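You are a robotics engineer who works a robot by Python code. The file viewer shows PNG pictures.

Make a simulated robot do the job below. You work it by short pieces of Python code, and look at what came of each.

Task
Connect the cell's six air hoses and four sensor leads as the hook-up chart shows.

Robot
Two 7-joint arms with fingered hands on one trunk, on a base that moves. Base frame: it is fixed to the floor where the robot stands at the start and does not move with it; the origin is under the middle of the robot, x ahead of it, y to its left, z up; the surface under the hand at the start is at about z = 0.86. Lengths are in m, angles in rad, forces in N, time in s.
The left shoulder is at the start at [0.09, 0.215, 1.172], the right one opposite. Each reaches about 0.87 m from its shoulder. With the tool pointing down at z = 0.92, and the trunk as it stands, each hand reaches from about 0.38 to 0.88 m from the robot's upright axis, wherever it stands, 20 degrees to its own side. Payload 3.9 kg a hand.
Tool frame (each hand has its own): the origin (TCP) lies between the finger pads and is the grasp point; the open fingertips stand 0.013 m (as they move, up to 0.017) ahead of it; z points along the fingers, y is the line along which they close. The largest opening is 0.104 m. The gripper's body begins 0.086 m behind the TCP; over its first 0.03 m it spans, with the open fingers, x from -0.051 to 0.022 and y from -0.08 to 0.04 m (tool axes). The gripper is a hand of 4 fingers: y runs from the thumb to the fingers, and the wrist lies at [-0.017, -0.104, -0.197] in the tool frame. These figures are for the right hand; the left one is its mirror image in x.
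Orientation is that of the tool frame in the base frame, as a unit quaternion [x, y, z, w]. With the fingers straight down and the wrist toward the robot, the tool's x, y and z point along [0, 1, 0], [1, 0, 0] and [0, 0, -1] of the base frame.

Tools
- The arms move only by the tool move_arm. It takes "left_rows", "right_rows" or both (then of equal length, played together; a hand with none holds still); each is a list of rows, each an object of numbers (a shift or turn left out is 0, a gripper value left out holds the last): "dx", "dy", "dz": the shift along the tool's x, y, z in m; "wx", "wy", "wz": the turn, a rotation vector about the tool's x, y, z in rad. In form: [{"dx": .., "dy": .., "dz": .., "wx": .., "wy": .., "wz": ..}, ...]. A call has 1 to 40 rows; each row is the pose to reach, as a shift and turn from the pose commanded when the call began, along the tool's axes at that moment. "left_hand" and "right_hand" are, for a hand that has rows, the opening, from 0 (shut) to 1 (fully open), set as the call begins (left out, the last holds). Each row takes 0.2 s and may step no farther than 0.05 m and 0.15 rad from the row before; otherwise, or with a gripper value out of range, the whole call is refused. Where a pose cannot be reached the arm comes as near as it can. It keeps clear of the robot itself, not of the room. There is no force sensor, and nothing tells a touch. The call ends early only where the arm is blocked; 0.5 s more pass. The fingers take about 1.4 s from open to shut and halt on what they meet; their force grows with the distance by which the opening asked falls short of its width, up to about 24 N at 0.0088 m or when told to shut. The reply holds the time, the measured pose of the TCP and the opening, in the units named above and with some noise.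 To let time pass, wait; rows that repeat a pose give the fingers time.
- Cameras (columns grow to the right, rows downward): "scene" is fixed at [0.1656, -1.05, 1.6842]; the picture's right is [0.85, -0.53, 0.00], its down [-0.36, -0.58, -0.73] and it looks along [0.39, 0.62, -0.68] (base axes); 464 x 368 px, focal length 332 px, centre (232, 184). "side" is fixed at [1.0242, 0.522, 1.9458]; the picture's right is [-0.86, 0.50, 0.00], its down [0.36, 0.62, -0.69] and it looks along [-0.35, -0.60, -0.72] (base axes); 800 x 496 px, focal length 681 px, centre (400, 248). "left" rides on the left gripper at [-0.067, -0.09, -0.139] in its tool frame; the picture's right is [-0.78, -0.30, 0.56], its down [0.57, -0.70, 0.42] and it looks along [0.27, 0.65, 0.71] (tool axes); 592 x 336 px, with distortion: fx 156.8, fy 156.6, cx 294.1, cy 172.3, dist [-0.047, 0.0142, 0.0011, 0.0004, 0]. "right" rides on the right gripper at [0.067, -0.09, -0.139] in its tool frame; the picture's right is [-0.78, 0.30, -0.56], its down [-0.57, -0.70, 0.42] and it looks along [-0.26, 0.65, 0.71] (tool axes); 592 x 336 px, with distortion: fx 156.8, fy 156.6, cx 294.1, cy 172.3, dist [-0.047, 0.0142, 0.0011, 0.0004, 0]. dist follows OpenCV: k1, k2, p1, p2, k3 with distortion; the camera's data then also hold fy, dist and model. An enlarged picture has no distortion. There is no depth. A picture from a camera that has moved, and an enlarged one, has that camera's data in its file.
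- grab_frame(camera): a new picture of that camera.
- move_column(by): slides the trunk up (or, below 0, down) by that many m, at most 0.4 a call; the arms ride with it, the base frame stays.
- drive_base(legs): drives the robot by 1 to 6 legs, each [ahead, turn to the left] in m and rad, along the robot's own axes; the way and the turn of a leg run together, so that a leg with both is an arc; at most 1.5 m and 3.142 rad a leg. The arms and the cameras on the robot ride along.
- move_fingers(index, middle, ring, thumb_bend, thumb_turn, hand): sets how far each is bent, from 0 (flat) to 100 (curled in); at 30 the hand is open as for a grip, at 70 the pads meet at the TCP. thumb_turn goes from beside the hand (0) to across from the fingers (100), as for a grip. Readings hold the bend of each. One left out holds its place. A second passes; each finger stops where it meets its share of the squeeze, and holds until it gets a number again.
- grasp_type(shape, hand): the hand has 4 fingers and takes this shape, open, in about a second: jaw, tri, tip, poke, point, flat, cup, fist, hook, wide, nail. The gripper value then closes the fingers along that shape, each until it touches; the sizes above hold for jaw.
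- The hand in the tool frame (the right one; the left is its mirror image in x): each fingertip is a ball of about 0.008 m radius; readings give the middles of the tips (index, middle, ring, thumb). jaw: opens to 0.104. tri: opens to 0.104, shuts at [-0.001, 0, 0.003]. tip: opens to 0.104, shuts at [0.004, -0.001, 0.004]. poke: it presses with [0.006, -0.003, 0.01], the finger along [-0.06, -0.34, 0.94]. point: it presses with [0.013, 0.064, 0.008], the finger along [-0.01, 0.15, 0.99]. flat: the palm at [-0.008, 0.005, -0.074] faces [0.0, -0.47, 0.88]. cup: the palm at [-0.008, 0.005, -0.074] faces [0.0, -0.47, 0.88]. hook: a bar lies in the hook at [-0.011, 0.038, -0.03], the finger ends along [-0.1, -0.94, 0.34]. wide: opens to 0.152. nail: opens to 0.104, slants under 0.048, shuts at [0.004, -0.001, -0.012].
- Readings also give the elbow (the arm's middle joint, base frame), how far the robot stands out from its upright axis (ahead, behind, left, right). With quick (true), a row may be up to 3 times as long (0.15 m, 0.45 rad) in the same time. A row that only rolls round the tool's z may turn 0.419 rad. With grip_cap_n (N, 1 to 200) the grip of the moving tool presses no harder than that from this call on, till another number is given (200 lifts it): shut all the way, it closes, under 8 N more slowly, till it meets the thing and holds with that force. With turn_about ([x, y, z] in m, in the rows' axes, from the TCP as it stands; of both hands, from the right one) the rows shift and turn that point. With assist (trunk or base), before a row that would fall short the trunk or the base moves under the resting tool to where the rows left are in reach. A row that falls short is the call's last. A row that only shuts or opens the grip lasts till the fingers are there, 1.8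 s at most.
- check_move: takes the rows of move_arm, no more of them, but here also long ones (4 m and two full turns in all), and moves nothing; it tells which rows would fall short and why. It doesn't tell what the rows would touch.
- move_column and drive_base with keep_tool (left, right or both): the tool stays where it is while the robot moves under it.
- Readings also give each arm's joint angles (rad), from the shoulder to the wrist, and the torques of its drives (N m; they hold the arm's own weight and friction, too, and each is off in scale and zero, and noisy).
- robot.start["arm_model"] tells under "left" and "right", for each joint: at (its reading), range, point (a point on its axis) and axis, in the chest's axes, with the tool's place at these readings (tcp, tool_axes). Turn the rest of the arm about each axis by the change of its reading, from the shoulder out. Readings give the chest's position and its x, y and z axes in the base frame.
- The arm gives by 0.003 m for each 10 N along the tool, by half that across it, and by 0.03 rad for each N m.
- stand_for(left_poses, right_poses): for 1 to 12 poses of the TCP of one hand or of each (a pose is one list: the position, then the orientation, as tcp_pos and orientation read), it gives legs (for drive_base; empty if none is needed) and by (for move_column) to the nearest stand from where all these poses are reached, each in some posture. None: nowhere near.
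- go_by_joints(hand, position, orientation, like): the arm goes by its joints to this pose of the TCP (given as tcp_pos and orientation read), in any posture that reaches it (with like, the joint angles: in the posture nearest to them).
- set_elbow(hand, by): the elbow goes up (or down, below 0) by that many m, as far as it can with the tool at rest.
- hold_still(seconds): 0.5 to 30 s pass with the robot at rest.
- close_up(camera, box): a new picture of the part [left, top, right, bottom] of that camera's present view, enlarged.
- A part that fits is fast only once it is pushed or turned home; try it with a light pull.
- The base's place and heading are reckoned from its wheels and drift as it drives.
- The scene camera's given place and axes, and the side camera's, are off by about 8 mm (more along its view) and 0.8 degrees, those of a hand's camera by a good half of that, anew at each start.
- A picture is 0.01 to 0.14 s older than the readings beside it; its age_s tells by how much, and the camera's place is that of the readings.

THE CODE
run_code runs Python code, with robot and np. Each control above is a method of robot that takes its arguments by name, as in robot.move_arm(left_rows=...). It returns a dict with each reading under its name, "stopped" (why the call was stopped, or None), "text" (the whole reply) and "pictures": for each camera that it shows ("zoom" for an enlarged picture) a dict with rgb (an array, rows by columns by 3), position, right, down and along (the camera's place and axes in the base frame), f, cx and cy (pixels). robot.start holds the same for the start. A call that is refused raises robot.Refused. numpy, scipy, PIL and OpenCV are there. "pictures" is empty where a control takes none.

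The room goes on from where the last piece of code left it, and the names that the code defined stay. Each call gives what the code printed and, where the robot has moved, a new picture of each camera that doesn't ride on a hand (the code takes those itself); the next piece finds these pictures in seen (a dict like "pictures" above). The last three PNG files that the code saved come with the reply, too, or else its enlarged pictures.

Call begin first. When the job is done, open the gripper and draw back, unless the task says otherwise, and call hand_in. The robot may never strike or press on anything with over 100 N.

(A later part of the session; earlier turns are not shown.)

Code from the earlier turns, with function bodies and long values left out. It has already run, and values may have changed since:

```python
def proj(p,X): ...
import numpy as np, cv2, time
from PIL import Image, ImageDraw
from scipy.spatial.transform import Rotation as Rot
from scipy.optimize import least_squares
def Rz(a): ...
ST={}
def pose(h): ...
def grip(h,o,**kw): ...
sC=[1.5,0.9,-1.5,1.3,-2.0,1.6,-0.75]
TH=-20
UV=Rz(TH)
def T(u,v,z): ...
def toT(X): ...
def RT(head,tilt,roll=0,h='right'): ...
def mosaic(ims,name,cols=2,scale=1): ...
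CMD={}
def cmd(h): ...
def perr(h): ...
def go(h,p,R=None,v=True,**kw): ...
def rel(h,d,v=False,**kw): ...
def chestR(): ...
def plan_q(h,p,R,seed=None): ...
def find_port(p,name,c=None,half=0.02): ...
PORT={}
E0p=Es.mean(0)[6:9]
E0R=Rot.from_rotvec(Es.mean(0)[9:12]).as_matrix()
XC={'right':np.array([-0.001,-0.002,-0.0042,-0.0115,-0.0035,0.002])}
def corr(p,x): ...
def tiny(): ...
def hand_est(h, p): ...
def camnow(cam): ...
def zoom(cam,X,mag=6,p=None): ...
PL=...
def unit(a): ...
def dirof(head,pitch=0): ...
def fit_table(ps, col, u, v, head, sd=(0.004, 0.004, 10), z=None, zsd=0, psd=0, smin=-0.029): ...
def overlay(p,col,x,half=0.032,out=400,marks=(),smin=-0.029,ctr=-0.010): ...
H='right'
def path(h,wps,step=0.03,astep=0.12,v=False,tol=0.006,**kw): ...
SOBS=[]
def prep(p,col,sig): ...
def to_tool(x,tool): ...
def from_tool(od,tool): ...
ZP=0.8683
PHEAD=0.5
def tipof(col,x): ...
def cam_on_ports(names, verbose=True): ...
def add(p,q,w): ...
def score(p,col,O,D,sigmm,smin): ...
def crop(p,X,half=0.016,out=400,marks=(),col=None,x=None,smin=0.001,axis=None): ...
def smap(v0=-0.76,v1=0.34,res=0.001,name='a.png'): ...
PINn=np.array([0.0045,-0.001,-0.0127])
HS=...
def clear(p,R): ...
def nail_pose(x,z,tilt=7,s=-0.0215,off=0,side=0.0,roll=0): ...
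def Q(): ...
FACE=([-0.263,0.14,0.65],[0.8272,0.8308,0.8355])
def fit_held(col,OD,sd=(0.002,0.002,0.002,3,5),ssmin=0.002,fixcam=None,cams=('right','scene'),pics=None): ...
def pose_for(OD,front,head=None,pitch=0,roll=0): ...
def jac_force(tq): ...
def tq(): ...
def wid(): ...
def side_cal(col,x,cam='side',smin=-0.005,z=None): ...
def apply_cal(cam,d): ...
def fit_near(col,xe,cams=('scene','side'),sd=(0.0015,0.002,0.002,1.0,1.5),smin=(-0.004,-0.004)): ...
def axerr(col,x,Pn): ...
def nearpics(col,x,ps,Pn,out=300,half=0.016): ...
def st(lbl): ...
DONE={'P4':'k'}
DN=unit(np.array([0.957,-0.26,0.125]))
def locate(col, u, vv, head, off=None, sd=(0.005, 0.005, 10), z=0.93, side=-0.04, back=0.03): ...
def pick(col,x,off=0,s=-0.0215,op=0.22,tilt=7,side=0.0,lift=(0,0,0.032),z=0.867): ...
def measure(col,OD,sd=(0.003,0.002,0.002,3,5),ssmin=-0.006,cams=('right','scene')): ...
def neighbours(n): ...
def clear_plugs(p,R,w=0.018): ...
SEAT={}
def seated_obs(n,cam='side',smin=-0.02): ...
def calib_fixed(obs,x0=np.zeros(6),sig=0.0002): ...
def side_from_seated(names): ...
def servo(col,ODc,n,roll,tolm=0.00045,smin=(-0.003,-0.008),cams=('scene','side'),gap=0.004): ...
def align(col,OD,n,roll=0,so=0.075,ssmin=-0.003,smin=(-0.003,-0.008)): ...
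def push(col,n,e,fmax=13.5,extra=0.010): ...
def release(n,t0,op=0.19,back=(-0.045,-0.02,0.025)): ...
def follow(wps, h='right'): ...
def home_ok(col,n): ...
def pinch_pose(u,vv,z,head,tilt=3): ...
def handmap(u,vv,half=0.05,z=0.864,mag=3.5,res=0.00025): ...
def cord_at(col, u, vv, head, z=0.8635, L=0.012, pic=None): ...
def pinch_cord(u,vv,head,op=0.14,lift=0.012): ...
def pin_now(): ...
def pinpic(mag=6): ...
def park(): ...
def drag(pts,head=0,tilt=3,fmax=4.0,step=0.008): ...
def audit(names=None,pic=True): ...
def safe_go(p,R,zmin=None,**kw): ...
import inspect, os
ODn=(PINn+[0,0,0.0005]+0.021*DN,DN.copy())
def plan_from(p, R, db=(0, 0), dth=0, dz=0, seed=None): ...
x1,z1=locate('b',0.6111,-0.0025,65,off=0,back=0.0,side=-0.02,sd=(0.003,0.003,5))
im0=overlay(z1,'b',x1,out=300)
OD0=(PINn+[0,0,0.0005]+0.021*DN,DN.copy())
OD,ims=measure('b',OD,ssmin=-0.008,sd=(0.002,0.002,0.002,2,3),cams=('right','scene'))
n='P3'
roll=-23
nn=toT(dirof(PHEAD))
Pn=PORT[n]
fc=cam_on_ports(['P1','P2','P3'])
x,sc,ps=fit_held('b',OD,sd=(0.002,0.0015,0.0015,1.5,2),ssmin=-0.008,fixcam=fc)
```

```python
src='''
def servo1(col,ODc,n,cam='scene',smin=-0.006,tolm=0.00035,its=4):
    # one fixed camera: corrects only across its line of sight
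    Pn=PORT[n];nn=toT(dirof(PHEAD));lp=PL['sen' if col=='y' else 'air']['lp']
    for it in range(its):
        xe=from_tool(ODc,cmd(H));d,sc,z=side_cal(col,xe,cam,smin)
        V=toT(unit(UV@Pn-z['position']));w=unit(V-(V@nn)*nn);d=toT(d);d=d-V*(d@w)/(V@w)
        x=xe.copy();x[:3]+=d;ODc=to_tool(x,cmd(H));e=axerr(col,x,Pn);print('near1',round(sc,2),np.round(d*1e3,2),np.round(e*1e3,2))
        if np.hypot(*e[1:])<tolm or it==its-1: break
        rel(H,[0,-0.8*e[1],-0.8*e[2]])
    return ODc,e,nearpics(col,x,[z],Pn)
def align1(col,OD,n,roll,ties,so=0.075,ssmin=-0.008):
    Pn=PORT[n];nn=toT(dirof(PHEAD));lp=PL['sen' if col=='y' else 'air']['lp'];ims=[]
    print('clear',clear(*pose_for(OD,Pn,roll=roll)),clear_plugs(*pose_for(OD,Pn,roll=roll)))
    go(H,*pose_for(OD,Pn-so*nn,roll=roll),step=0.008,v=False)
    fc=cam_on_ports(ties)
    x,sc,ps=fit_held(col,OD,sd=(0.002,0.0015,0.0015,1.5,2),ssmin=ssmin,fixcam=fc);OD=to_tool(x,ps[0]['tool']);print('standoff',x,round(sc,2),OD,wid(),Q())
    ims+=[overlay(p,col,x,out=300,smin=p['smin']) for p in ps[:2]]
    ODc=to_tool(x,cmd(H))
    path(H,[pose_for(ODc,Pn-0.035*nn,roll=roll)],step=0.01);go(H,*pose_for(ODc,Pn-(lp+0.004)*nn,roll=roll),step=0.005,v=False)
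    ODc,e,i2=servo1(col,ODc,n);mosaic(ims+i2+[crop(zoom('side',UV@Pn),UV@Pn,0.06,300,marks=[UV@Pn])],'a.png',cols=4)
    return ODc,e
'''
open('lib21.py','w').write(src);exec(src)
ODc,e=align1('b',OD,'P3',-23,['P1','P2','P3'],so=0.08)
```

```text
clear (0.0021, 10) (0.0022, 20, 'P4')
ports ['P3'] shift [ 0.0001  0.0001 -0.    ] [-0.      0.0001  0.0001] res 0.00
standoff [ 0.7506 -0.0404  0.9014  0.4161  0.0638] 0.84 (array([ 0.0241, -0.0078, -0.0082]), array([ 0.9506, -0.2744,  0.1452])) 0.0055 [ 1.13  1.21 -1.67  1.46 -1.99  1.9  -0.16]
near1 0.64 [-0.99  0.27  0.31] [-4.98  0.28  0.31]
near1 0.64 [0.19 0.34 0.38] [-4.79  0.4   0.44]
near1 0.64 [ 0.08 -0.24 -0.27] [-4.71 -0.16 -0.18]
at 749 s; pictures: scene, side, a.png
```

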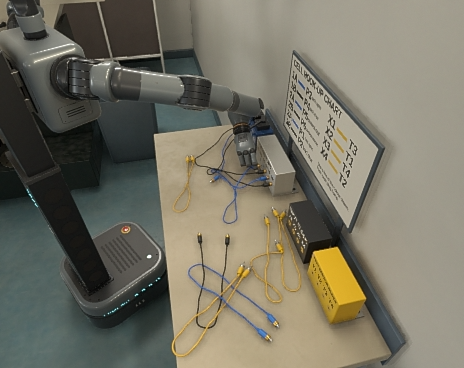

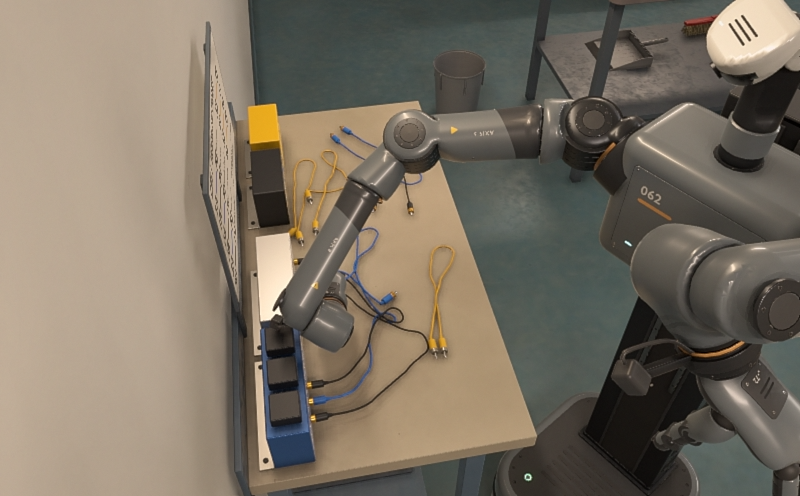

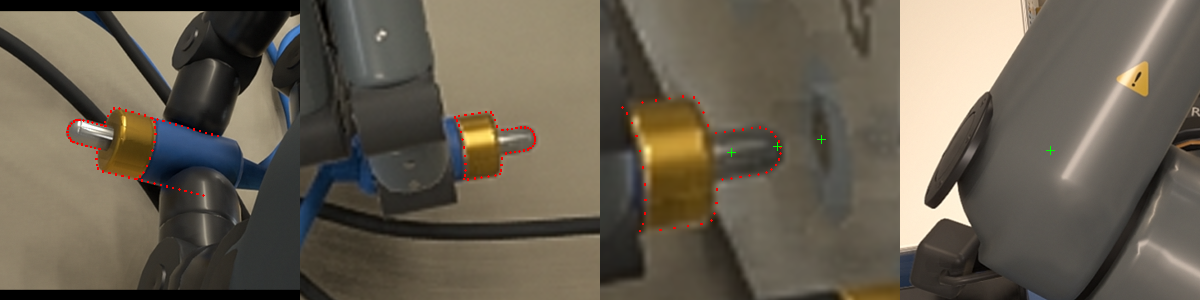

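```python
src='''
def push(col,n,e,fmax=13.5,extra=0.010,early=4.5):
    Pn=PORT[n];nn=toT(dirof(PHEAD));lp=PL['sen' if col=='y' else 'air']['lp'];t0=tq();mk=[UV@(Pn-s*nn) for s in (0,0.005,0.01)];ims=[]
    def pic(c='side'): ims.append(crop(zoom(c,UV@Pn),UV@(Pn-0.008*nn),0.016,250,marks=mk))
    gap=-e[0];trav=0;log=[];total=gap+lp+extra;shown=False
    while trav<total-1e-6:
        st=min(0.002,total-trav);rel(H,st*nn,tol=0.016);trav+=st;F=jac_force(tq()-t0);log.append('%.0f:%.1f'%((trav-gap)*1e3,F[0]))
        if not shown and trav-gap>0.004: pic();pic('scene');shown=True
        if trav-gap<0.0062 and F[0]>early:
            pic();pic('scene');mosaic(ims,'b.png',cols=4);print('EARLY FORCE',' '.join(log),np.round(F,1));rel(H,-trav*nn,step=0.003,tol=0.016);return None
        if wid()<0.003 or F[0]>fmax: break
    print('push',' '.join(log),'F',np.round(F,1),perr(H)[0],wid());pic();pic('scene');mosaic(ims,'b.png',cols=4)
    return t0
def home_ok(col,n,cam='side'):
    x=np.r_[PORT[n],PHEAD,0];d,sc,z=side_cal(col,x,cam,-0.006);print('collar vs port',np.round(toT(d)*1e3,2),round(sc,2));return wid()>0.003 and sc>0.45 and toT(d)[0]>-0.0012
'''
open('lib22.py','w').write(src);exec(src)
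t0=push('b','P3',e)
if t0 is not None: print(home_ok('b','P3','scene'))
```

```text
push -3:0.2 -1:0.2 1:0.6 3:2.2 5:3.9 7:5.3 9:6.8 11:8.2 13:7.4 15:8.4 17:10.5 19:11.5 F [11.5 -0.2 -2.7] [-0.0057 -0.0009  0.0008] 0.0049
collar vs port [ 1.64 -0.38  0.22] 0.39
False
at 756 s; pictures: scene, side, b.png
```

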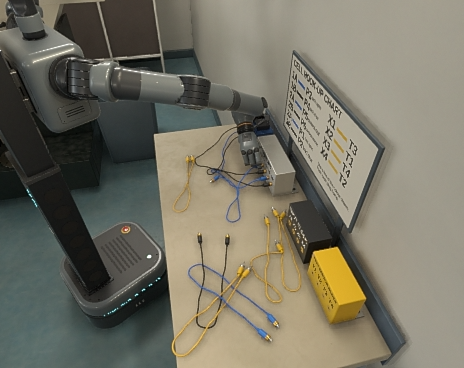

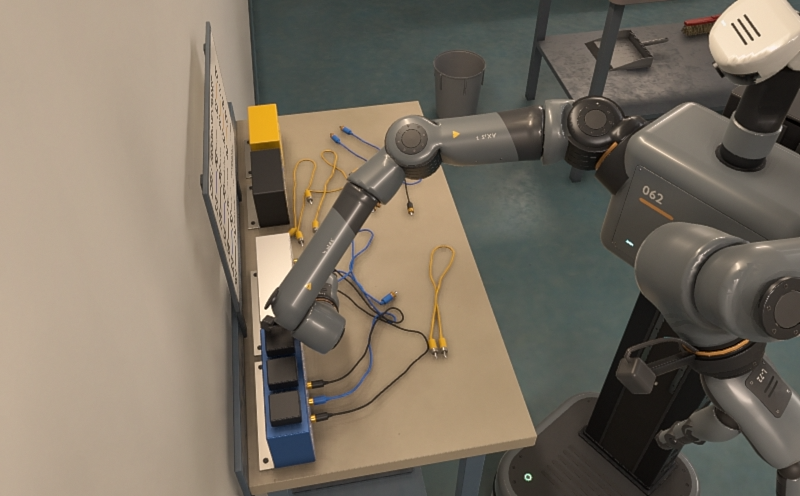

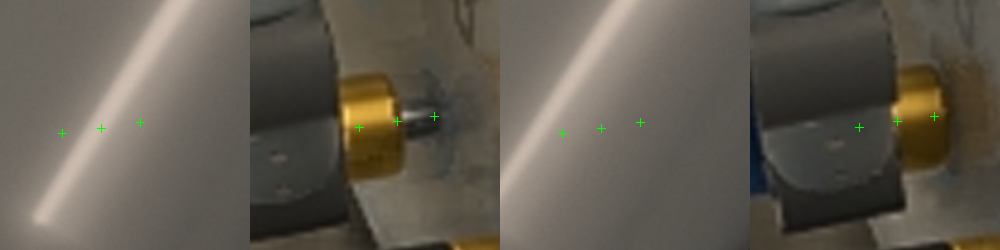

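```python
release('P3',t0,back=(-0.045,0.0,0.02));DONE['P3']='b'
path(H,[(T(0.70,-0.06,1.0),RT(10,10,0))],step=0.02)
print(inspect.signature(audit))
audit()
```

```text
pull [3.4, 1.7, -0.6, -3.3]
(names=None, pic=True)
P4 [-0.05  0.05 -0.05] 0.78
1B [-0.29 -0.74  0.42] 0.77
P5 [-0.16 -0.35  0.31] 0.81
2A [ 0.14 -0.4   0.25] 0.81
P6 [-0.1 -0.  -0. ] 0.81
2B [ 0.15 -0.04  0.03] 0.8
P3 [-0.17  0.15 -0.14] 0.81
at 766 s; pictures: scene, side, c.png, a.png
```

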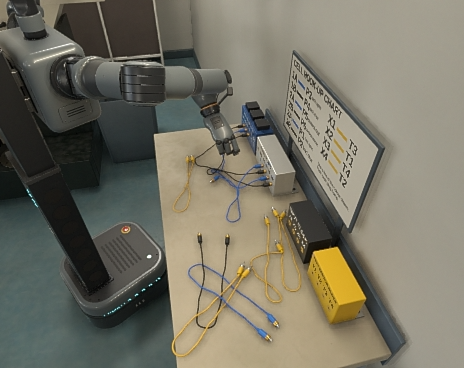

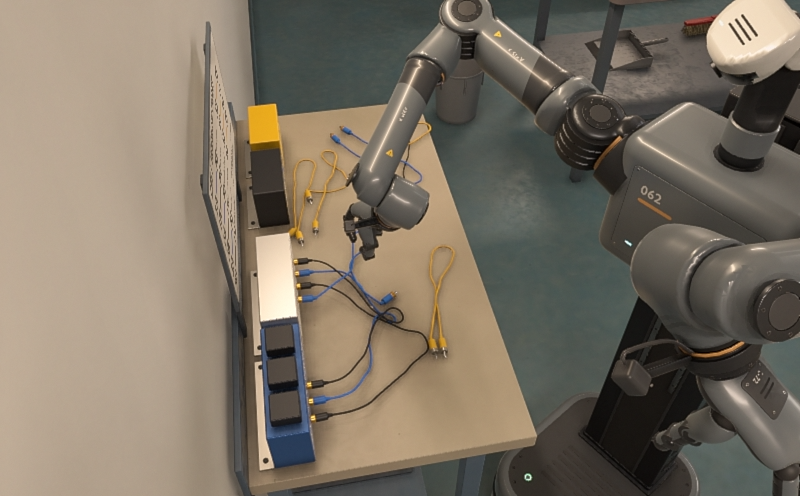

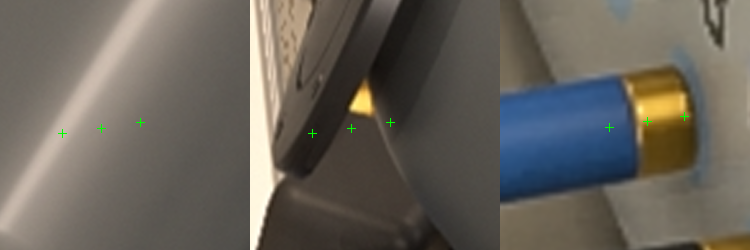

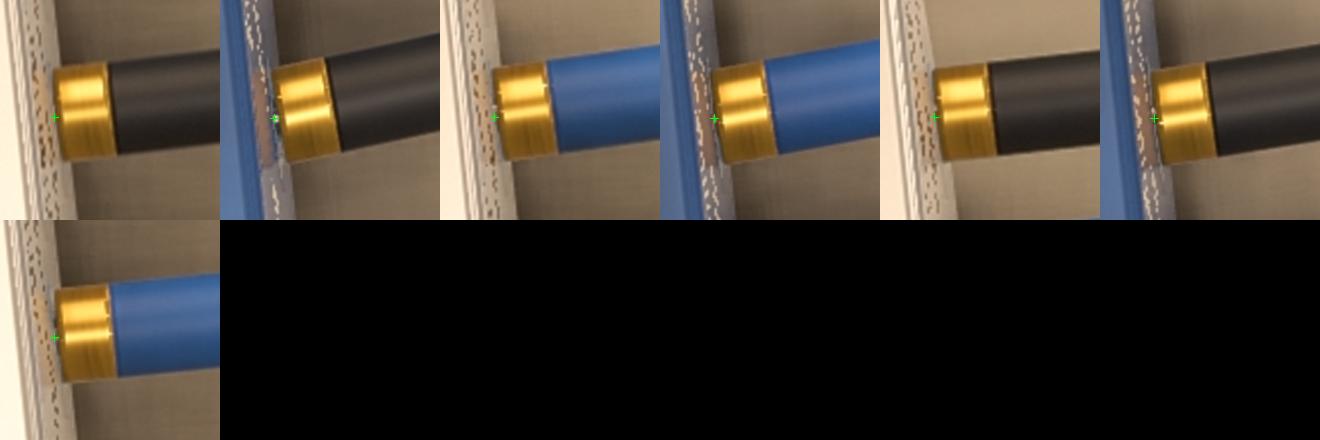

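```python
go(H,T(0.74,-0.22,1.06),RT(5,10,0));smap(-0.35,0.32,0.0007)
```

```text
right at [ 0.7401 -0.2198  1.06  ] err [0.0001 0.0002 0.    ] [-0.0001  0.0029  0.0022] q [ 1.46  2.23 -1.74  1.87 -1.98  1.44 -1.08]
at 768 s; pictures: scene, side, a.png
```

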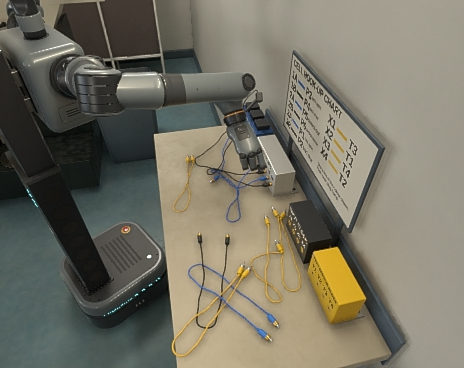

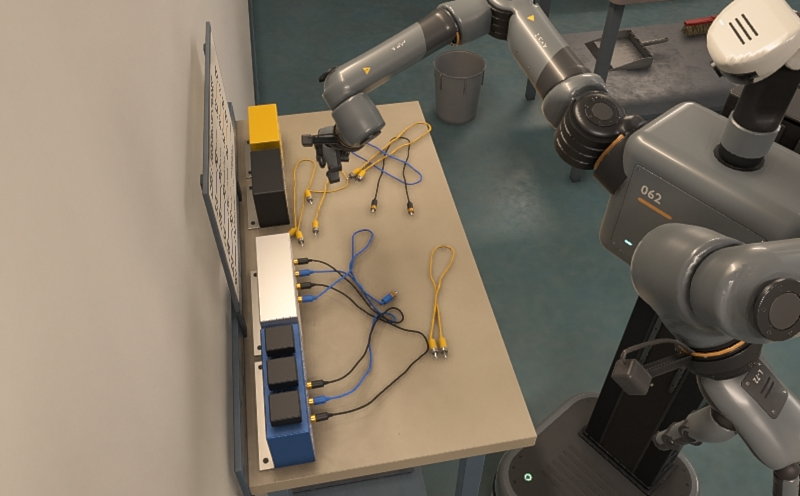

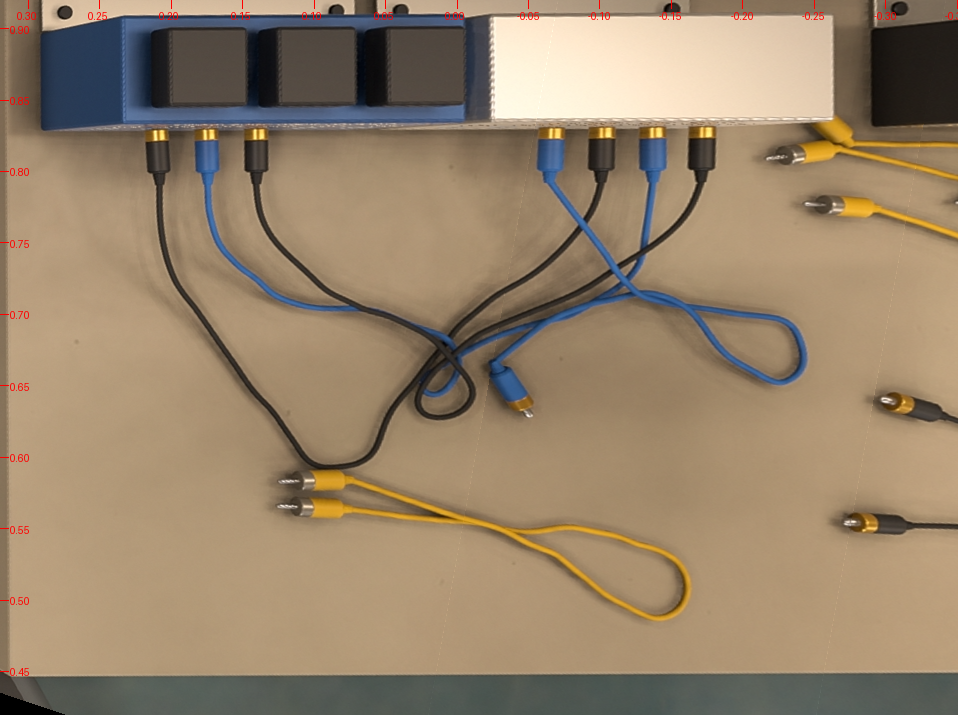

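```python
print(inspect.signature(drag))
for hd in (-62,-45,90,100,118):
    p,R=pinch_pose(0.682,-0.054,0.867,hd)
    for sd in (sC,[0.8,1.9,-1.5,2.4,-2.6,1.1,-0.8]):
        q,e,m,_=plan_q(H,p,R,sd);print(hd,np.round(q,2),round(e,4),round(m,2))
    q,e,m,_=plan_from(p,R,(0.032,0.038),20);print('   turned',np.round(q,2),round(e,4),round(m,2))
print(robot.drive_base.__doc__)
print([k for k in ST])
```

```text
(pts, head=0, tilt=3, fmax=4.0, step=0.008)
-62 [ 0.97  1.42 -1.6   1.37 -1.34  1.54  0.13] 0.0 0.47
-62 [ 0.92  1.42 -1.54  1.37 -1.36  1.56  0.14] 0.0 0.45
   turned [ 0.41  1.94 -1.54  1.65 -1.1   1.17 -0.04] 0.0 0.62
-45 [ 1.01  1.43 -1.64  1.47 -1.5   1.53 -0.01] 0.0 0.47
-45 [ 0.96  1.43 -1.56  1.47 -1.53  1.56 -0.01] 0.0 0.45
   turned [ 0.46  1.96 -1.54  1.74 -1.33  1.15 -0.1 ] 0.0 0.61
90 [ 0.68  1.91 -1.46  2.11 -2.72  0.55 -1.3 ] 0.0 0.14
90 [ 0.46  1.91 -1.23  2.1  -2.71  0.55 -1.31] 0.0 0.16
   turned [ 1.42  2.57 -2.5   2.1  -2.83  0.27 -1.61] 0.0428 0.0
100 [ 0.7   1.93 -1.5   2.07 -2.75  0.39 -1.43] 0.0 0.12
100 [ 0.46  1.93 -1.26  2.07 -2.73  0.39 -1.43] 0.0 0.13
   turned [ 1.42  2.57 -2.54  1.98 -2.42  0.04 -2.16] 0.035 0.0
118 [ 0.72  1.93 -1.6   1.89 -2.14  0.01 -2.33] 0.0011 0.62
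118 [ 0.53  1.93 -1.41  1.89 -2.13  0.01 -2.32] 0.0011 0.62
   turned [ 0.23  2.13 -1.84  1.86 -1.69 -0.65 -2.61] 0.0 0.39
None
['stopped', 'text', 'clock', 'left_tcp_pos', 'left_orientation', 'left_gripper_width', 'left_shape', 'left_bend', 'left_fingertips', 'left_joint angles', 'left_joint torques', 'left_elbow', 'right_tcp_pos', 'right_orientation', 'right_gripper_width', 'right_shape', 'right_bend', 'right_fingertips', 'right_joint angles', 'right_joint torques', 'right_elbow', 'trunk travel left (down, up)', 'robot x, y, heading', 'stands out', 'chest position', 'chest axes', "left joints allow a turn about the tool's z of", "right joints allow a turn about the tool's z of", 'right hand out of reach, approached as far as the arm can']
at 768 s; pictures: none, as the robot has not moved
```

```python
for pos in ((0.60,-0.10),(0.60,0.05),(0.62,0.22)):
    q=np.array(sC)
    for hd in (35,0,-40,-70,-90,-110,-130,-150):
        p,R=pinch_pose(pos[0],pos[1],0.875,hd);q,e,m,_=plan_q(H,p,R,q);print(pos,hd,np.round(q,2),round(e,4),round(m,2))
for hd in (40,60,80,95):
    p,R=nail_pose([0.62,0.24,ZP,hd,0],0.867,off=10,tilt=9);q,e,m,_=plan_q(H,p,R,sC);print('pick',hd,np.round(q,2),round(e,4),round(m,2))
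print(ST['robot x, y, heading'])
```

```text
(0.6, -0.1) 35 [ 0.75  1.89 -1.56  2.29 -2.47  1.21 -0.59] 0.0 0.22
(0.6, -0.1) 0 [ 0.76  1.75 -1.48  2.1  -2.07  1.42 -0.28] 0.0 0.42
(0.6, -0.1) -40 [ 0.77  1.67 -1.47  1.84 -1.64  1.47  0.05] 0.0 0.53
(0.6, -0.1) -70 [ 0.72  1.67 -1.46  1.68 -1.32  1.43  0.27] 0.0 0.58
(0.6, -0.1) -90 [ 0.64  1.7  -1.43  1.61 -1.11  1.37  0.41] 0.0 0.64
(0.6, -0.1) -110 [ 0.54  1.73 -1.39  1.58 -0.9   1.27  0.54] 0.0 0.73
(0.6, -0.1) -130 [ 0.41  1.79 -1.35  1.6  -0.67  1.14  0.65] 0.0 0.77
(0.6, -0.1) -150 [ 0.29  1.87 -1.33  1.67 -0.41  0.97  0.73] 0.0 0.7
(0.6, 0.05) 35 [ 1.21  1.38 -1.82  2.18 -2.26  1.51 -0.37] 0.0 0.34
(0.6, 0.05) 0 [ 1.23  1.28 -1.8   1.95 -1.86  1.56 -0.02] 0.0 0.45
(0.6, 0.05) -40 [ 1.15  1.29 -1.73  1.73 -1.48  1.53  0.31] 0.0 0.47
(0.6, 0.05) -70 [ 1.04  1.34 -1.64  1.63 -1.24  1.46  0.56] 0.0 0.55
(0.6, 0.05) -90 [ 0.93  1.4  -1.55  1.61 -1.1   1.37  0.74] 0.0 0.64
(0.6, 0.05) -110 [ 0.8   1.48 -1.46  1.63 -0.97  1.24  0.91] 0.0 0.77
(0.6, 0.05) -130 [ 0.67  1.56 -1.38  1.68 -0.84  1.06  1.07] 0.0 0.83
(0.6, 0.05) -150 [ 0.53  1.66 -1.32  1.78 -0.7   0.83  1.21] 0.0 0.74
(0.62, 0.22) 35 [ 1.47  0.81 -1.89  1.73 -1.92  1.52 -0.32] 0.0 0.49
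(0.62, 0.22) 0 [ 1.44  0.74 -1.89  1.48 -1.56  1.57 -0.02] 0.0 0.43
(0.62, 0.22) -40 [ 1.35  0.76 -1.83  1.27 -1.24  1.58  0.35] 0.0 0.43
(0.62, 0.22) -70 [ 1.24  0.85 -1.72  1.22 -1.07  1.51  0.67] 0.0 0.5
(0.62, 0.22) -90 [ 1.14  0.93 -1.63  1.25 -1.    1.41  0.9 ] 0.0 0.6
(0.62, 0.22) -110 [ 1.04  1.02 -1.52  1.33 -0.96  1.26  1.14] 0.0 0.74
(0.62, 0.22) -130 [ 0.93  1.13 -1.43  1.44 -0.94  1.07  1.38] 0.0 0.94
(0.62, 0.22) -150 [ 0.84  1.23 -1.38  1.57 -0.94  0.84  1.65] 0.0 0.94
pick 40 [ 1.47  0.77 -1.93  1.81 -2.03  1.5  -0.17] 0.0 0.51
pick 60 [ 1.46  0.89 -1.93  1.96 -2.27  1.42 -0.39] 0.0 0.55
pick 80 [ 1.4   1.05 -1.91  2.07 -2.5   1.27 -0.67] 0.0 0.36
pick 95 [ 1.26  1.2  -1.78  2.12 -2.64  1.11 -0.97] 0.0 0.22
[0.1719, 0.0976, 0.179]
at 768 s; pictures: none, as the robot has not moved
```

```python
path(H,[(T(0.66,-0.12,1.0),RT(-40,8)),(T(0.66,-0.07,0.96),RT(-100,8)),(T(0.67,-0.05,0.945),RT(-145,8))],step=0.02,astep=0.12)
z1=zoom(H,T(0.645,-0.04,0.868),4);x1,sc=fit_table(z1,'b',0.637,-0.046,-150,sd=(0.004,0.004,8));print(x1,sc,Q())
def footprint(im,p,R,w=0.021):
    dr=ImageDraw.Draw(im);S=HS[[0,1,5,6]].copy();dy=(0.024-w)/2
    for i,f in ((0,1),(1,1),(2,-1),(3,-1)): S[i,1]-=f*dy
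    for s in S:
        X=p+R@s[:3];c=proj(FP,X)[0];r=s[3]*FP['f']/((X-FP['position'])@FP['along']);dr.ellipse([c[0]-r,c[1]-r,c[0]+r,c[1]+r],outline='red')
    return im
FP=z1
mosaic([footprint(Image.fromarray(z1['rgb']),*nail_pose(x1,0.867,off=16,s=-0.021,tilt=9)),overlay(z1,'b',x1,out=336)],'a.png')
```

```text
[   0.6367   -0.046     0.8683 -145.4486   -0.    ] 0.8576257649380974 [ 1.16  1.79 -1.9   1.52 -0.57  1.27  1.01]
at 774 s; pictures: scene, side, a.png
```

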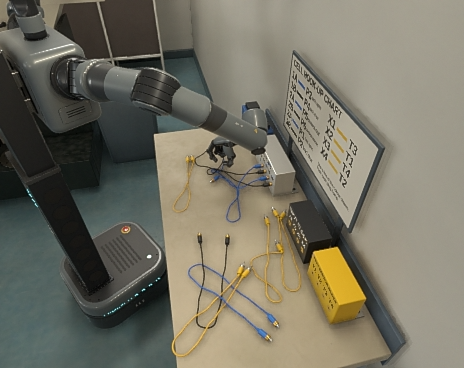

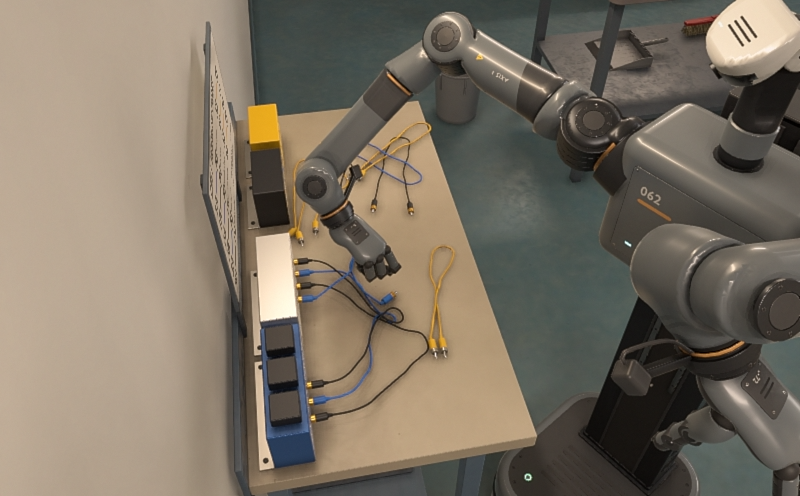

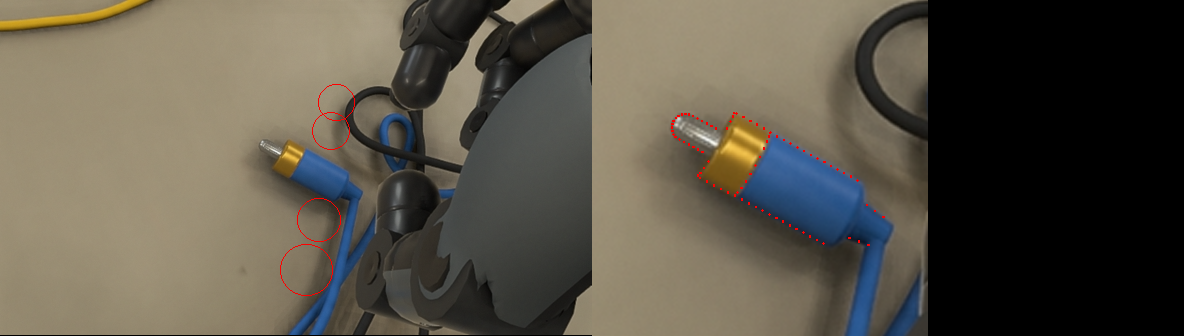

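```python
print(clear(*nail_pose(x1,0.867,off=16,s=-0.0205,tilt=9)))
OD=pick('b',x1,off=16,tilt=9,s=-0.0205,op=0.21,lift=(-0.008,-0.006,0.03))
print(OD,Q())
if OD is not None:
    OD0=OD;OD,ims=measure('b',OD,ssmin=-0.010,sd=(0.003,0.003,0.003,6,5),cams=('right','side'));mosaic(ims+[cv2.resize(pinpic(3)['rgb'],(528,300))],'a.png',cols=3)
```

```text
(0.0631, 19)
pick: Fz -2.4 ez 0.0010 widths 0.0117 0.0084 0.0055
(array([ 0.0241, -0.0063, -0.0096]), array([ 0.9574, -0.2601,  0.1251])) [ 1.11  1.68 -1.97  1.53 -0.56  1.15  0.93]
held [   0.6387   -0.0555    0.8947 -115.5069   -1.9013] 0.5 (array([ 0.0189, -0.0099, -0.0077]), array([ 0.8821, -0.4378,  0.1736])) 0.0055
at 781 s; pictures: scene, side, a.png
```

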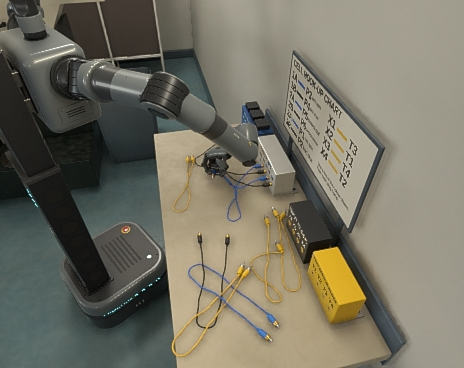

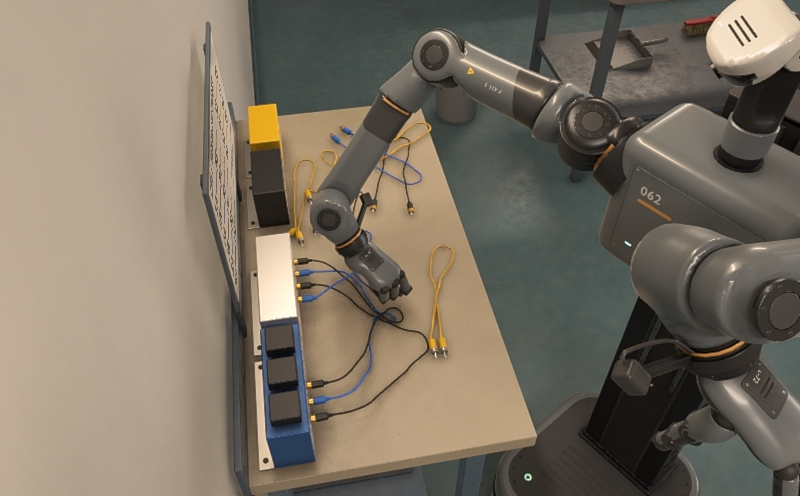

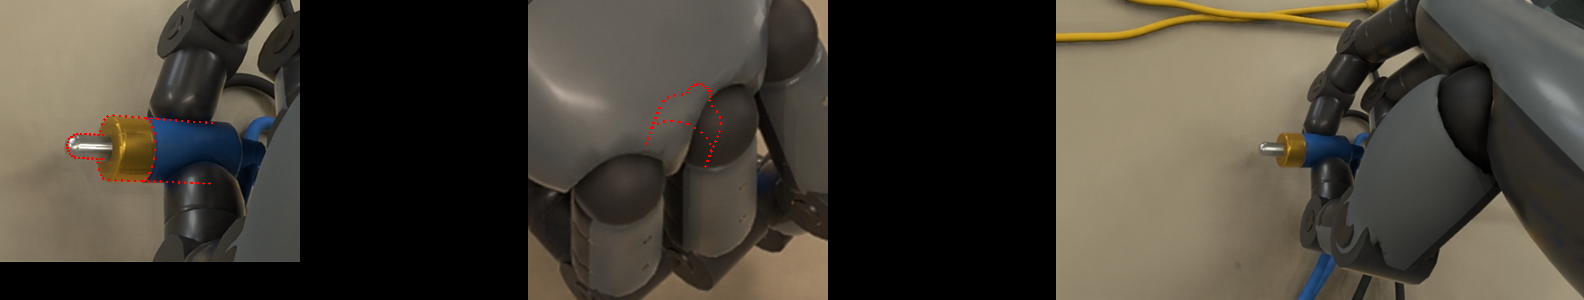

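```python
ODb=(np.array([0.022,-0.009,-0.009]),unit(np.array([0.91,-0.39,0.14])))
t0=tq()
path(H,[pose_for(ODb,[0.625,-0.07,0.95],-115),pose_for(ODb,[0.65,-0.04,0.98],-50),pose_for(ODb,[0.68,0.05,0.98],0)],step=0.015,astep=0.08)
print(wid())
path(H,[pose_for(ODb,[0.70,0.16,0.96],10),pose_for(ODb,[0.70,0.25,0.93],5)],step=0.012,astep=0.08)
OD,ims=measure('b',ODb,ssmin=-0.010,sd=(0.003,0.003,0.003,6,5),cams=('right','scene'));mosaic(ims,'a.png',cols=3);print(Q())
for r in (-22,-25):print(clear(*pose_for(OD,PORT['1A'],roll=r)),clear_plugs(*pose_for(OD,PORT['1A'],roll=r)))
```

```text
0.0057
held [ 0.6976  0.2523  0.9293  9.8309 -1.2026] 0.82 (array([ 0.0191, -0.0108, -0.008 ]), array([ 0.8702, -0.4665,  0.1586])) 0.0057
[ 1.43  0.72 -1.72  1.22 -1.52  1.77  0.08]
(-0.0008, 6) (0.0022, 1, '1B')
(-0.001, 6) (0.0039, 20, '1B')
at 792 s; pictures: scene, side, a.png
```

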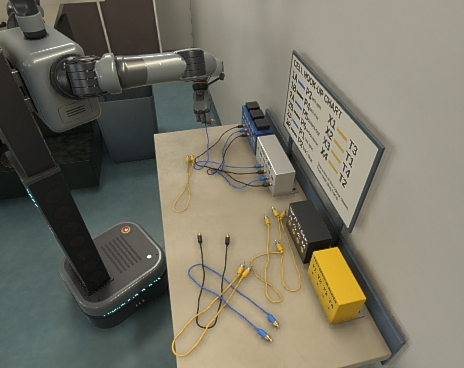

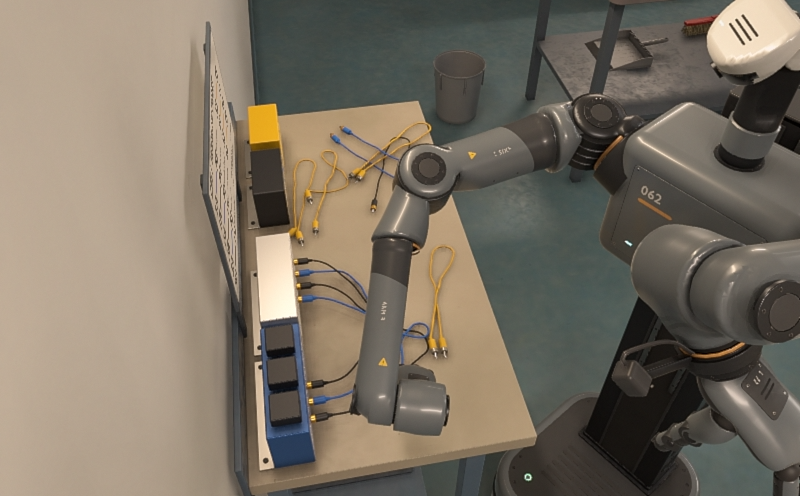

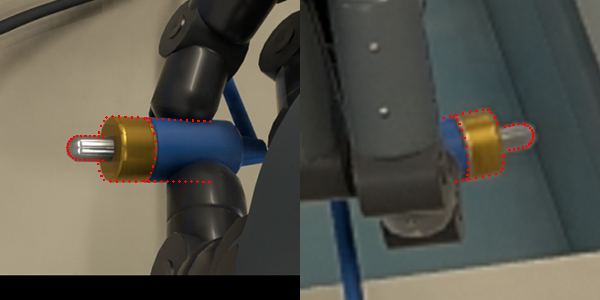

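```python
src='''
def putdown(OD,u,vv,head,op=0.21):
    path(H,[pose_for(OD,[u,vv,0.90],head),pose_for(OD,[u,vv,0.882],head)],step=0.01);t0=tq()
    for z in (0.875,0.872,0.870,0.8685):
        go(H,*pose_for(OD,[u,vv,z],head),step=0.004,v=False,tol=0.009);F=jac_force(tq()-t0)
        if F[2]<-2.5: break
    print('down at',z,np.round(F,1));grip(H,op,grip_cap_n=5);rel(H,[0,0,0.012],step=0.004);rel(H,[0,0,0.03],step=0.01)
'''
open('lib23.py','w').write(src);exec(src)
putdown(OD,0.68,0.245,15)
x1,z1=locate('b',0.68,0.245,15,off=10,back=0.01,side=-0.02,sd=(0.005,0.005,12))
FP=z1;mosaic([footprint(Image.fromarray(z1['rgb']),*nail_pose(x1,0.867,off=10,s=-0.021,tilt=9)),overlay(z1,'b',x1,out=336)],'a.png')
```

```text
down at 0.8685 [-0.  -0.3  0.1]
located [ 0.6803  0.2403  0.8683 10.4006 -0.    ] 0.92 [ 1.52  0.87 -1.83  1.67 -1.79  1.64 -0.07]
at 802 s; pictures: scene, side, a.png
```

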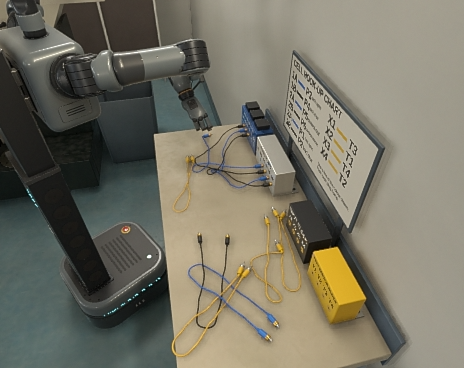

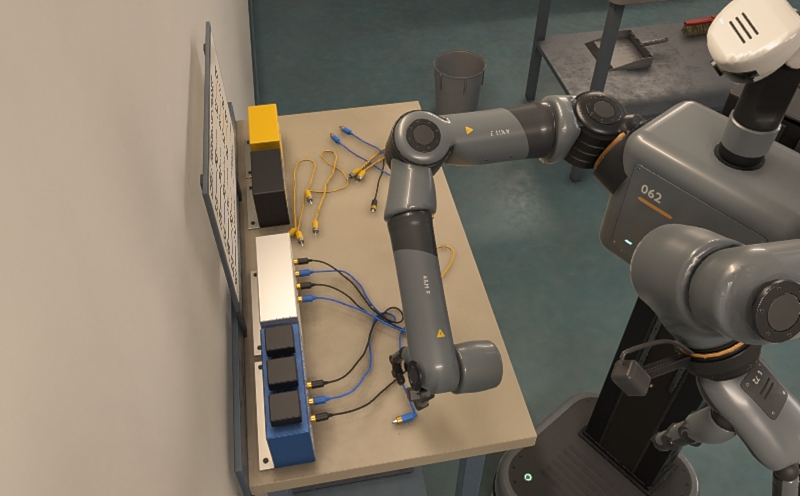

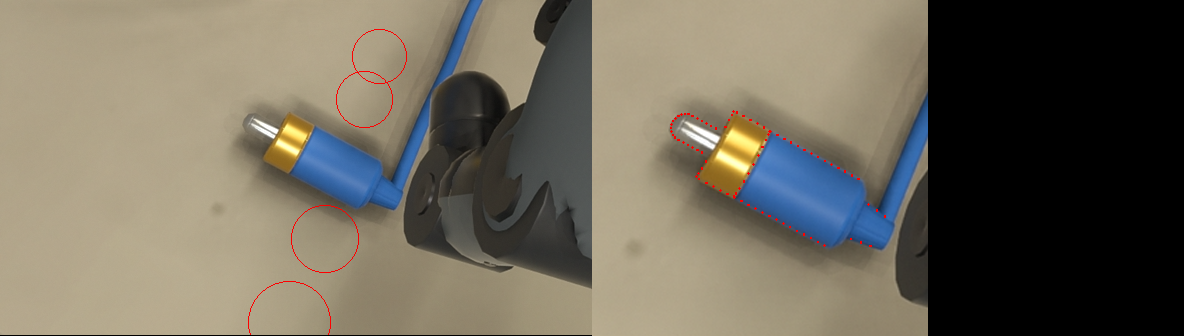

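```python
print(toT(np.r_[ST['robot x, y, heading'][:2],0]),ST['stands out'],toT(pose('left')[0]),toT(ST['left_elbow']))
for dz in (0.04,0.0):
  for dth in (18,22,26):
    out=[]
    for so in (-0.008,0.03,0.08):
        p,R=pose_for(ODn,PORT['1A']-[so,0,0],roll=-22);q,e,m,_=plan_from(p,R,(0,0),dth,dz);out.append((np.round(q[[3,5]],2).tolist(),round(e,4),round(m,2)))
    p,R=nail_pose(x1,0.867,off=10,s=-0.021,tilt=9);q,e,m,_=plan_from(p,R,(0,0),dth,dz)
    print(dz,dth,out,round(m,2))
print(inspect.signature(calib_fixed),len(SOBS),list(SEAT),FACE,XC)
```

```text
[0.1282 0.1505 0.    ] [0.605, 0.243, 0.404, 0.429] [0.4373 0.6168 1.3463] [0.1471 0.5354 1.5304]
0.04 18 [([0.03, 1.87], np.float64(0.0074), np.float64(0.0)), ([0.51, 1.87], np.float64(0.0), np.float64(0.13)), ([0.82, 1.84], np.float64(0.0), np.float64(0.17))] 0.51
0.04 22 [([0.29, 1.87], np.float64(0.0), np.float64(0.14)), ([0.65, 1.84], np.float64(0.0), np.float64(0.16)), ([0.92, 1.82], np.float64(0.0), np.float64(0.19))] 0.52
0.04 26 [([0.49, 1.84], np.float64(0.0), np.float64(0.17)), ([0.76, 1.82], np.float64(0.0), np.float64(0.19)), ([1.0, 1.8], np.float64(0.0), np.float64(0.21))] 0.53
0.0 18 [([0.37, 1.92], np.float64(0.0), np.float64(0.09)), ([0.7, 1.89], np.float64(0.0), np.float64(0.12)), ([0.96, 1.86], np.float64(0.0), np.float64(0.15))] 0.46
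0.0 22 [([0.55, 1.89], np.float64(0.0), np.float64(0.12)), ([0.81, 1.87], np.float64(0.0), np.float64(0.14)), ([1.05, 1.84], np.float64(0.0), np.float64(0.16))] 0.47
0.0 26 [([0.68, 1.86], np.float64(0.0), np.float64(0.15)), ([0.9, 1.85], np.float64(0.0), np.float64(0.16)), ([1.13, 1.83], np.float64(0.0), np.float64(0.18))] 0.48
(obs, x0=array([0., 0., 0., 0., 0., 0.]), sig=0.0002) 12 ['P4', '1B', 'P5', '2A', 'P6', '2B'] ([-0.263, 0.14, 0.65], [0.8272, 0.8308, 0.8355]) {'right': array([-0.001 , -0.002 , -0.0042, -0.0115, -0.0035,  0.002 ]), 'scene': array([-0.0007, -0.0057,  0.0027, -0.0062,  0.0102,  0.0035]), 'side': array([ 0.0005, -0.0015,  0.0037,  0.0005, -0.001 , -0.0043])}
at 802 s; pictures: none, as the robot has not moved
```

```python
src='''
G=[np.eye(3),np.zeros(3)]
RAW={}
def _applyG():
    Rg,tg=G
    for h in ('left','right'):
        ST[h+'_tcp_pos']=(Rg@np.array(RAW[h+'_tcp_pos'])+tg).tolist();ST[h+'_orientation']=Rot.from_matrix(Rg@Rot.from_quat(RAW[h+'_orientation']).as_matrix()).as_quat().tolist()
    ST['chest position']=(Rg@np.array(RAW['chest position'])+tg).tolist();ST['chest axes']=(np.array(RAW['chest axes'])@Rg.T).tolist()
def upd(r):
    if 'left_tcp_pos' in r:
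        RAW.update({k:v for k,v in r.items() if k!='pictures'});ST.update({k:v for k,v in r.items() if k!='pictures'});_applyG()
    if r.get('stopped'): print('STOPPED:',r['stopped'])
    return r
def fix(p,cam):
    p=dict(p)
    if cam in ('right','left'):
        p['position']=G[0]@p['position']+G[1]
        for k in ('right','down','along'): p[k]=G[0]@p[k]
    if cam=='right':
        t,R=hand_est(cam,p);p['tool']=(t,R);p['position']=t+R@E0p;p['right'],p['down'],p['along']=(R@E0R).T
    if cam in XC: p=corr(p,XC[cam])
    return p
def gbj(h,p,R,like=None):
    if like is None: like=ST[h+'_joint angles']
    pr=G[0].T@(np.array(p)-G[1]);Rr=G[0].T@R
    r=upd(robot.go_by_joints(hand=h,position=[float(x) for x in pr],orientation=[float(x) for x in Rot.from_matrix(Rr).as_quat()],like=[float(x) for x in like]))
    CMD[h]=(np.array(p),R);print(h,'gbj',toT(pose(h)[0]),perr(h),ST[h+'_joint angles']);return r
def basepose():
    x,y,a=ST['robot x, y, heading'];b=toT(G[0]@np.array([x,y,0])+G[1]);return np.array([b[0],b[1],np.degrees(a+np.arctan2(G[0][1,0],G[0][0,0]))-TH])
def _chest(): return np.array(ST['chest position']),chestR()
def drive(legs):
    def bp():
        b=basepose();return T(b[0],b[1],0),Rz(b[2]+TH)
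    b0,R0=bp();r=upd(robot.drive_base(legs=[[float(a),float(np.radians(t))] for a,t in legs]));b1,R1=bp();Rr=R1@R0.T
    for h in list(CMD): CMD[h]=(b1+Rr@(CMD[h][0]-b0),Rr@CMD[h][1])
    print(r['text'].split('clock:')[0].strip(),'base',basepose(),perr(H))
def port_obs(names,half=0.016,minsc=0.8):
    obs=[];p0=camnow(H);todo=[n for n in names if toT(UV@PORT[n]-p0['position'])[0]>0.12*np.linalg.norm(UV@PORT[n]-p0['position'])]
    for n in todo:
        z=zoom(H,UV@PORT[n],6);o=find_port(z,n,half=half)
        if o is not None:
            print(n,np.round((o['X']-PORT[n])*1e3,1),round(o['score'],2),round(o['ringsd'],2))
            if o['score']>minsc and o['ringsd']<0.2: obs.append((z,n,o['uv'],o['im']))
    return obs
def reloc(obs,apply=True,su=0.02):
    c=np.mean([UV@PORT[o[1]] for o in obs],0)
    def app(p,y):
        p=dict(p);Rr=Rz(y[2]);p['position']=c+Rr@(p['position']-c)+T(y[0],y[1],y[3])
        for k in ('right','down','along'): p[k]=Rr@p[k]
        return p
    def f(y): return np.r_[np.ravel([(proj(app(z,y),UV@PORT[n])[0]-uv)/z['f']*np.linalg.norm(UV@PORT[n]-z['position'])/0.0004 for z,n,uv,_ in obs]),y[0]/su,y[1]/su,y[2]/1.0,y[3]/0.0004]
    s=least_squares(f,np.zeros(4),loss='soft_l1',f_scale=2,x_scale=[1e-3,1e-3,0.2,1e-3]);y=s.x;print('reloc du,dv,dz mm',np.round(y[[0,1,3]]*1e3,2),'deg',round(y[2],3),'res mm',np.round(s.fun[:-4]*0.4,1))
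    if apply: shiftG(y[0],y[1],y[2],c)
    return y
def shiftG(du,dv,deg=0,c=None):
    c=np.zeros(3) if c is None else c
    Rr=Rz(deg);tt=c-Rr@c+T(du,dv,0);G[0],G[1]=Rr@G[0],Rr@G[1]+tt
    for h in list(CMD): CMD[h]=(Rr@CMD[h][0]+tt,Rr@CMD[h][1])
    _applyG()
'''
open('lib24.py','w').write(src);RAW0=dict(ST);exec(src);RAW.update(RAW0)
go(H,T(0.66,0.05,1.02),RT(-10,8))
drive([(0,22)])
print(toT(pose(H)[0]),Q());tiny()
```

```text
right at [0.659  0.0495 1.0175] err [-0.001  -0.0005 -0.0025] [ 0.0003  0.0007 -0.0038] q [ 1.6   1.5  -1.82  1.96 -1.63  1.78 -0.11]
 base [ 0.1267  0.1507 52.2002] (array([ 0.0004, -0.0011, -0.0004]), array([-0.002 , -0.0015,  0.002 ]))
[0.6579 0.2551 1.0196] [ 1.6   1.5  -1.82  1.96 -1.63  1.78 -0.11]
at 806 s; pictures: scene, side, n.png
```

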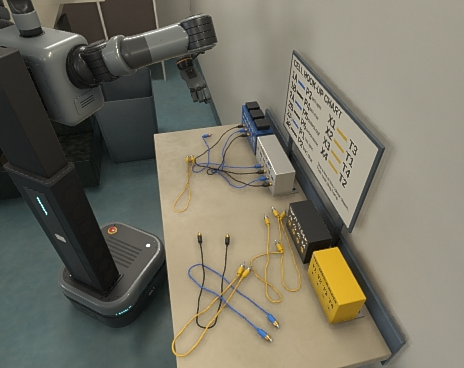

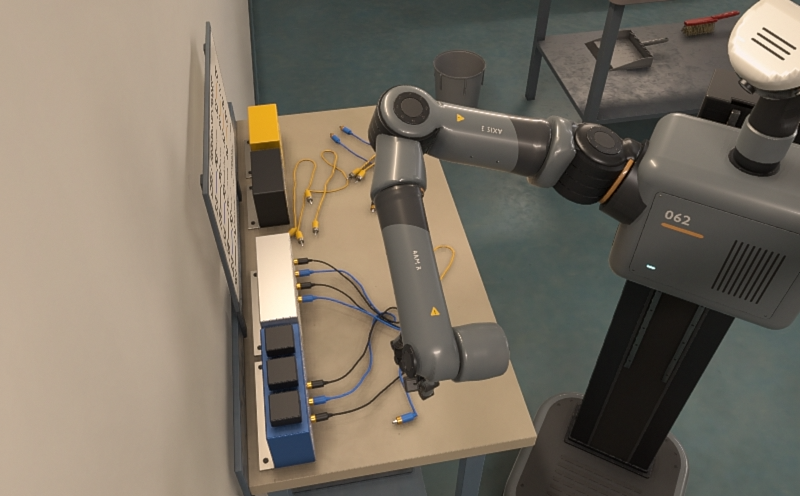

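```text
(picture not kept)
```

```python
go(H,T(0.67,0.20,0.93),RT(-12,7),v=False);ob=port_obs(['1A','3A','3B','P1','P2'])
go(H,T(0.68,0.06,0.94),RT(-12,7),v=False);ob+=port_obs(['1A','3A','3B','P1','P2'])
y=reloc(ob,apply=False);mosaic([o[3] for o in ob],'a.png',cols=10)
```

```text
1A [ 0.  -2.1 -0.1] 0.96 0.05
3A [ 0.  -2.3 -1.4] 0.97 0.02
3B [ 0.  -2.8 -1.9] 0.96 0.03
P1 [ 0.  -4.1 -2.6] 0.96 0.04
P2 [ 0.  -4.8 -3. ] 0.96 0.06
3A [ 0.  -1.4  1.4] 0.97 0.02
3B [ 0.  -1.1  1. ] 0.97 0.01
P1 [ 0.  -1.1  0.4] 0.97 0.02
P2 [ 0.  -1.   0.2] 0.97 0.05
reloc du,dv,dz mm [0.08 1.62 0.59] deg 0.043 res mm [-0.4  0.9 -0.5 -0.2 -0.6 -0.5 -1.  -0.8 -1.1 -1.1  2.   0.1  1.5  0.1  0.7  0.4  0.7  0.2]
at 809 s; pictures: scene, side, a.png
```

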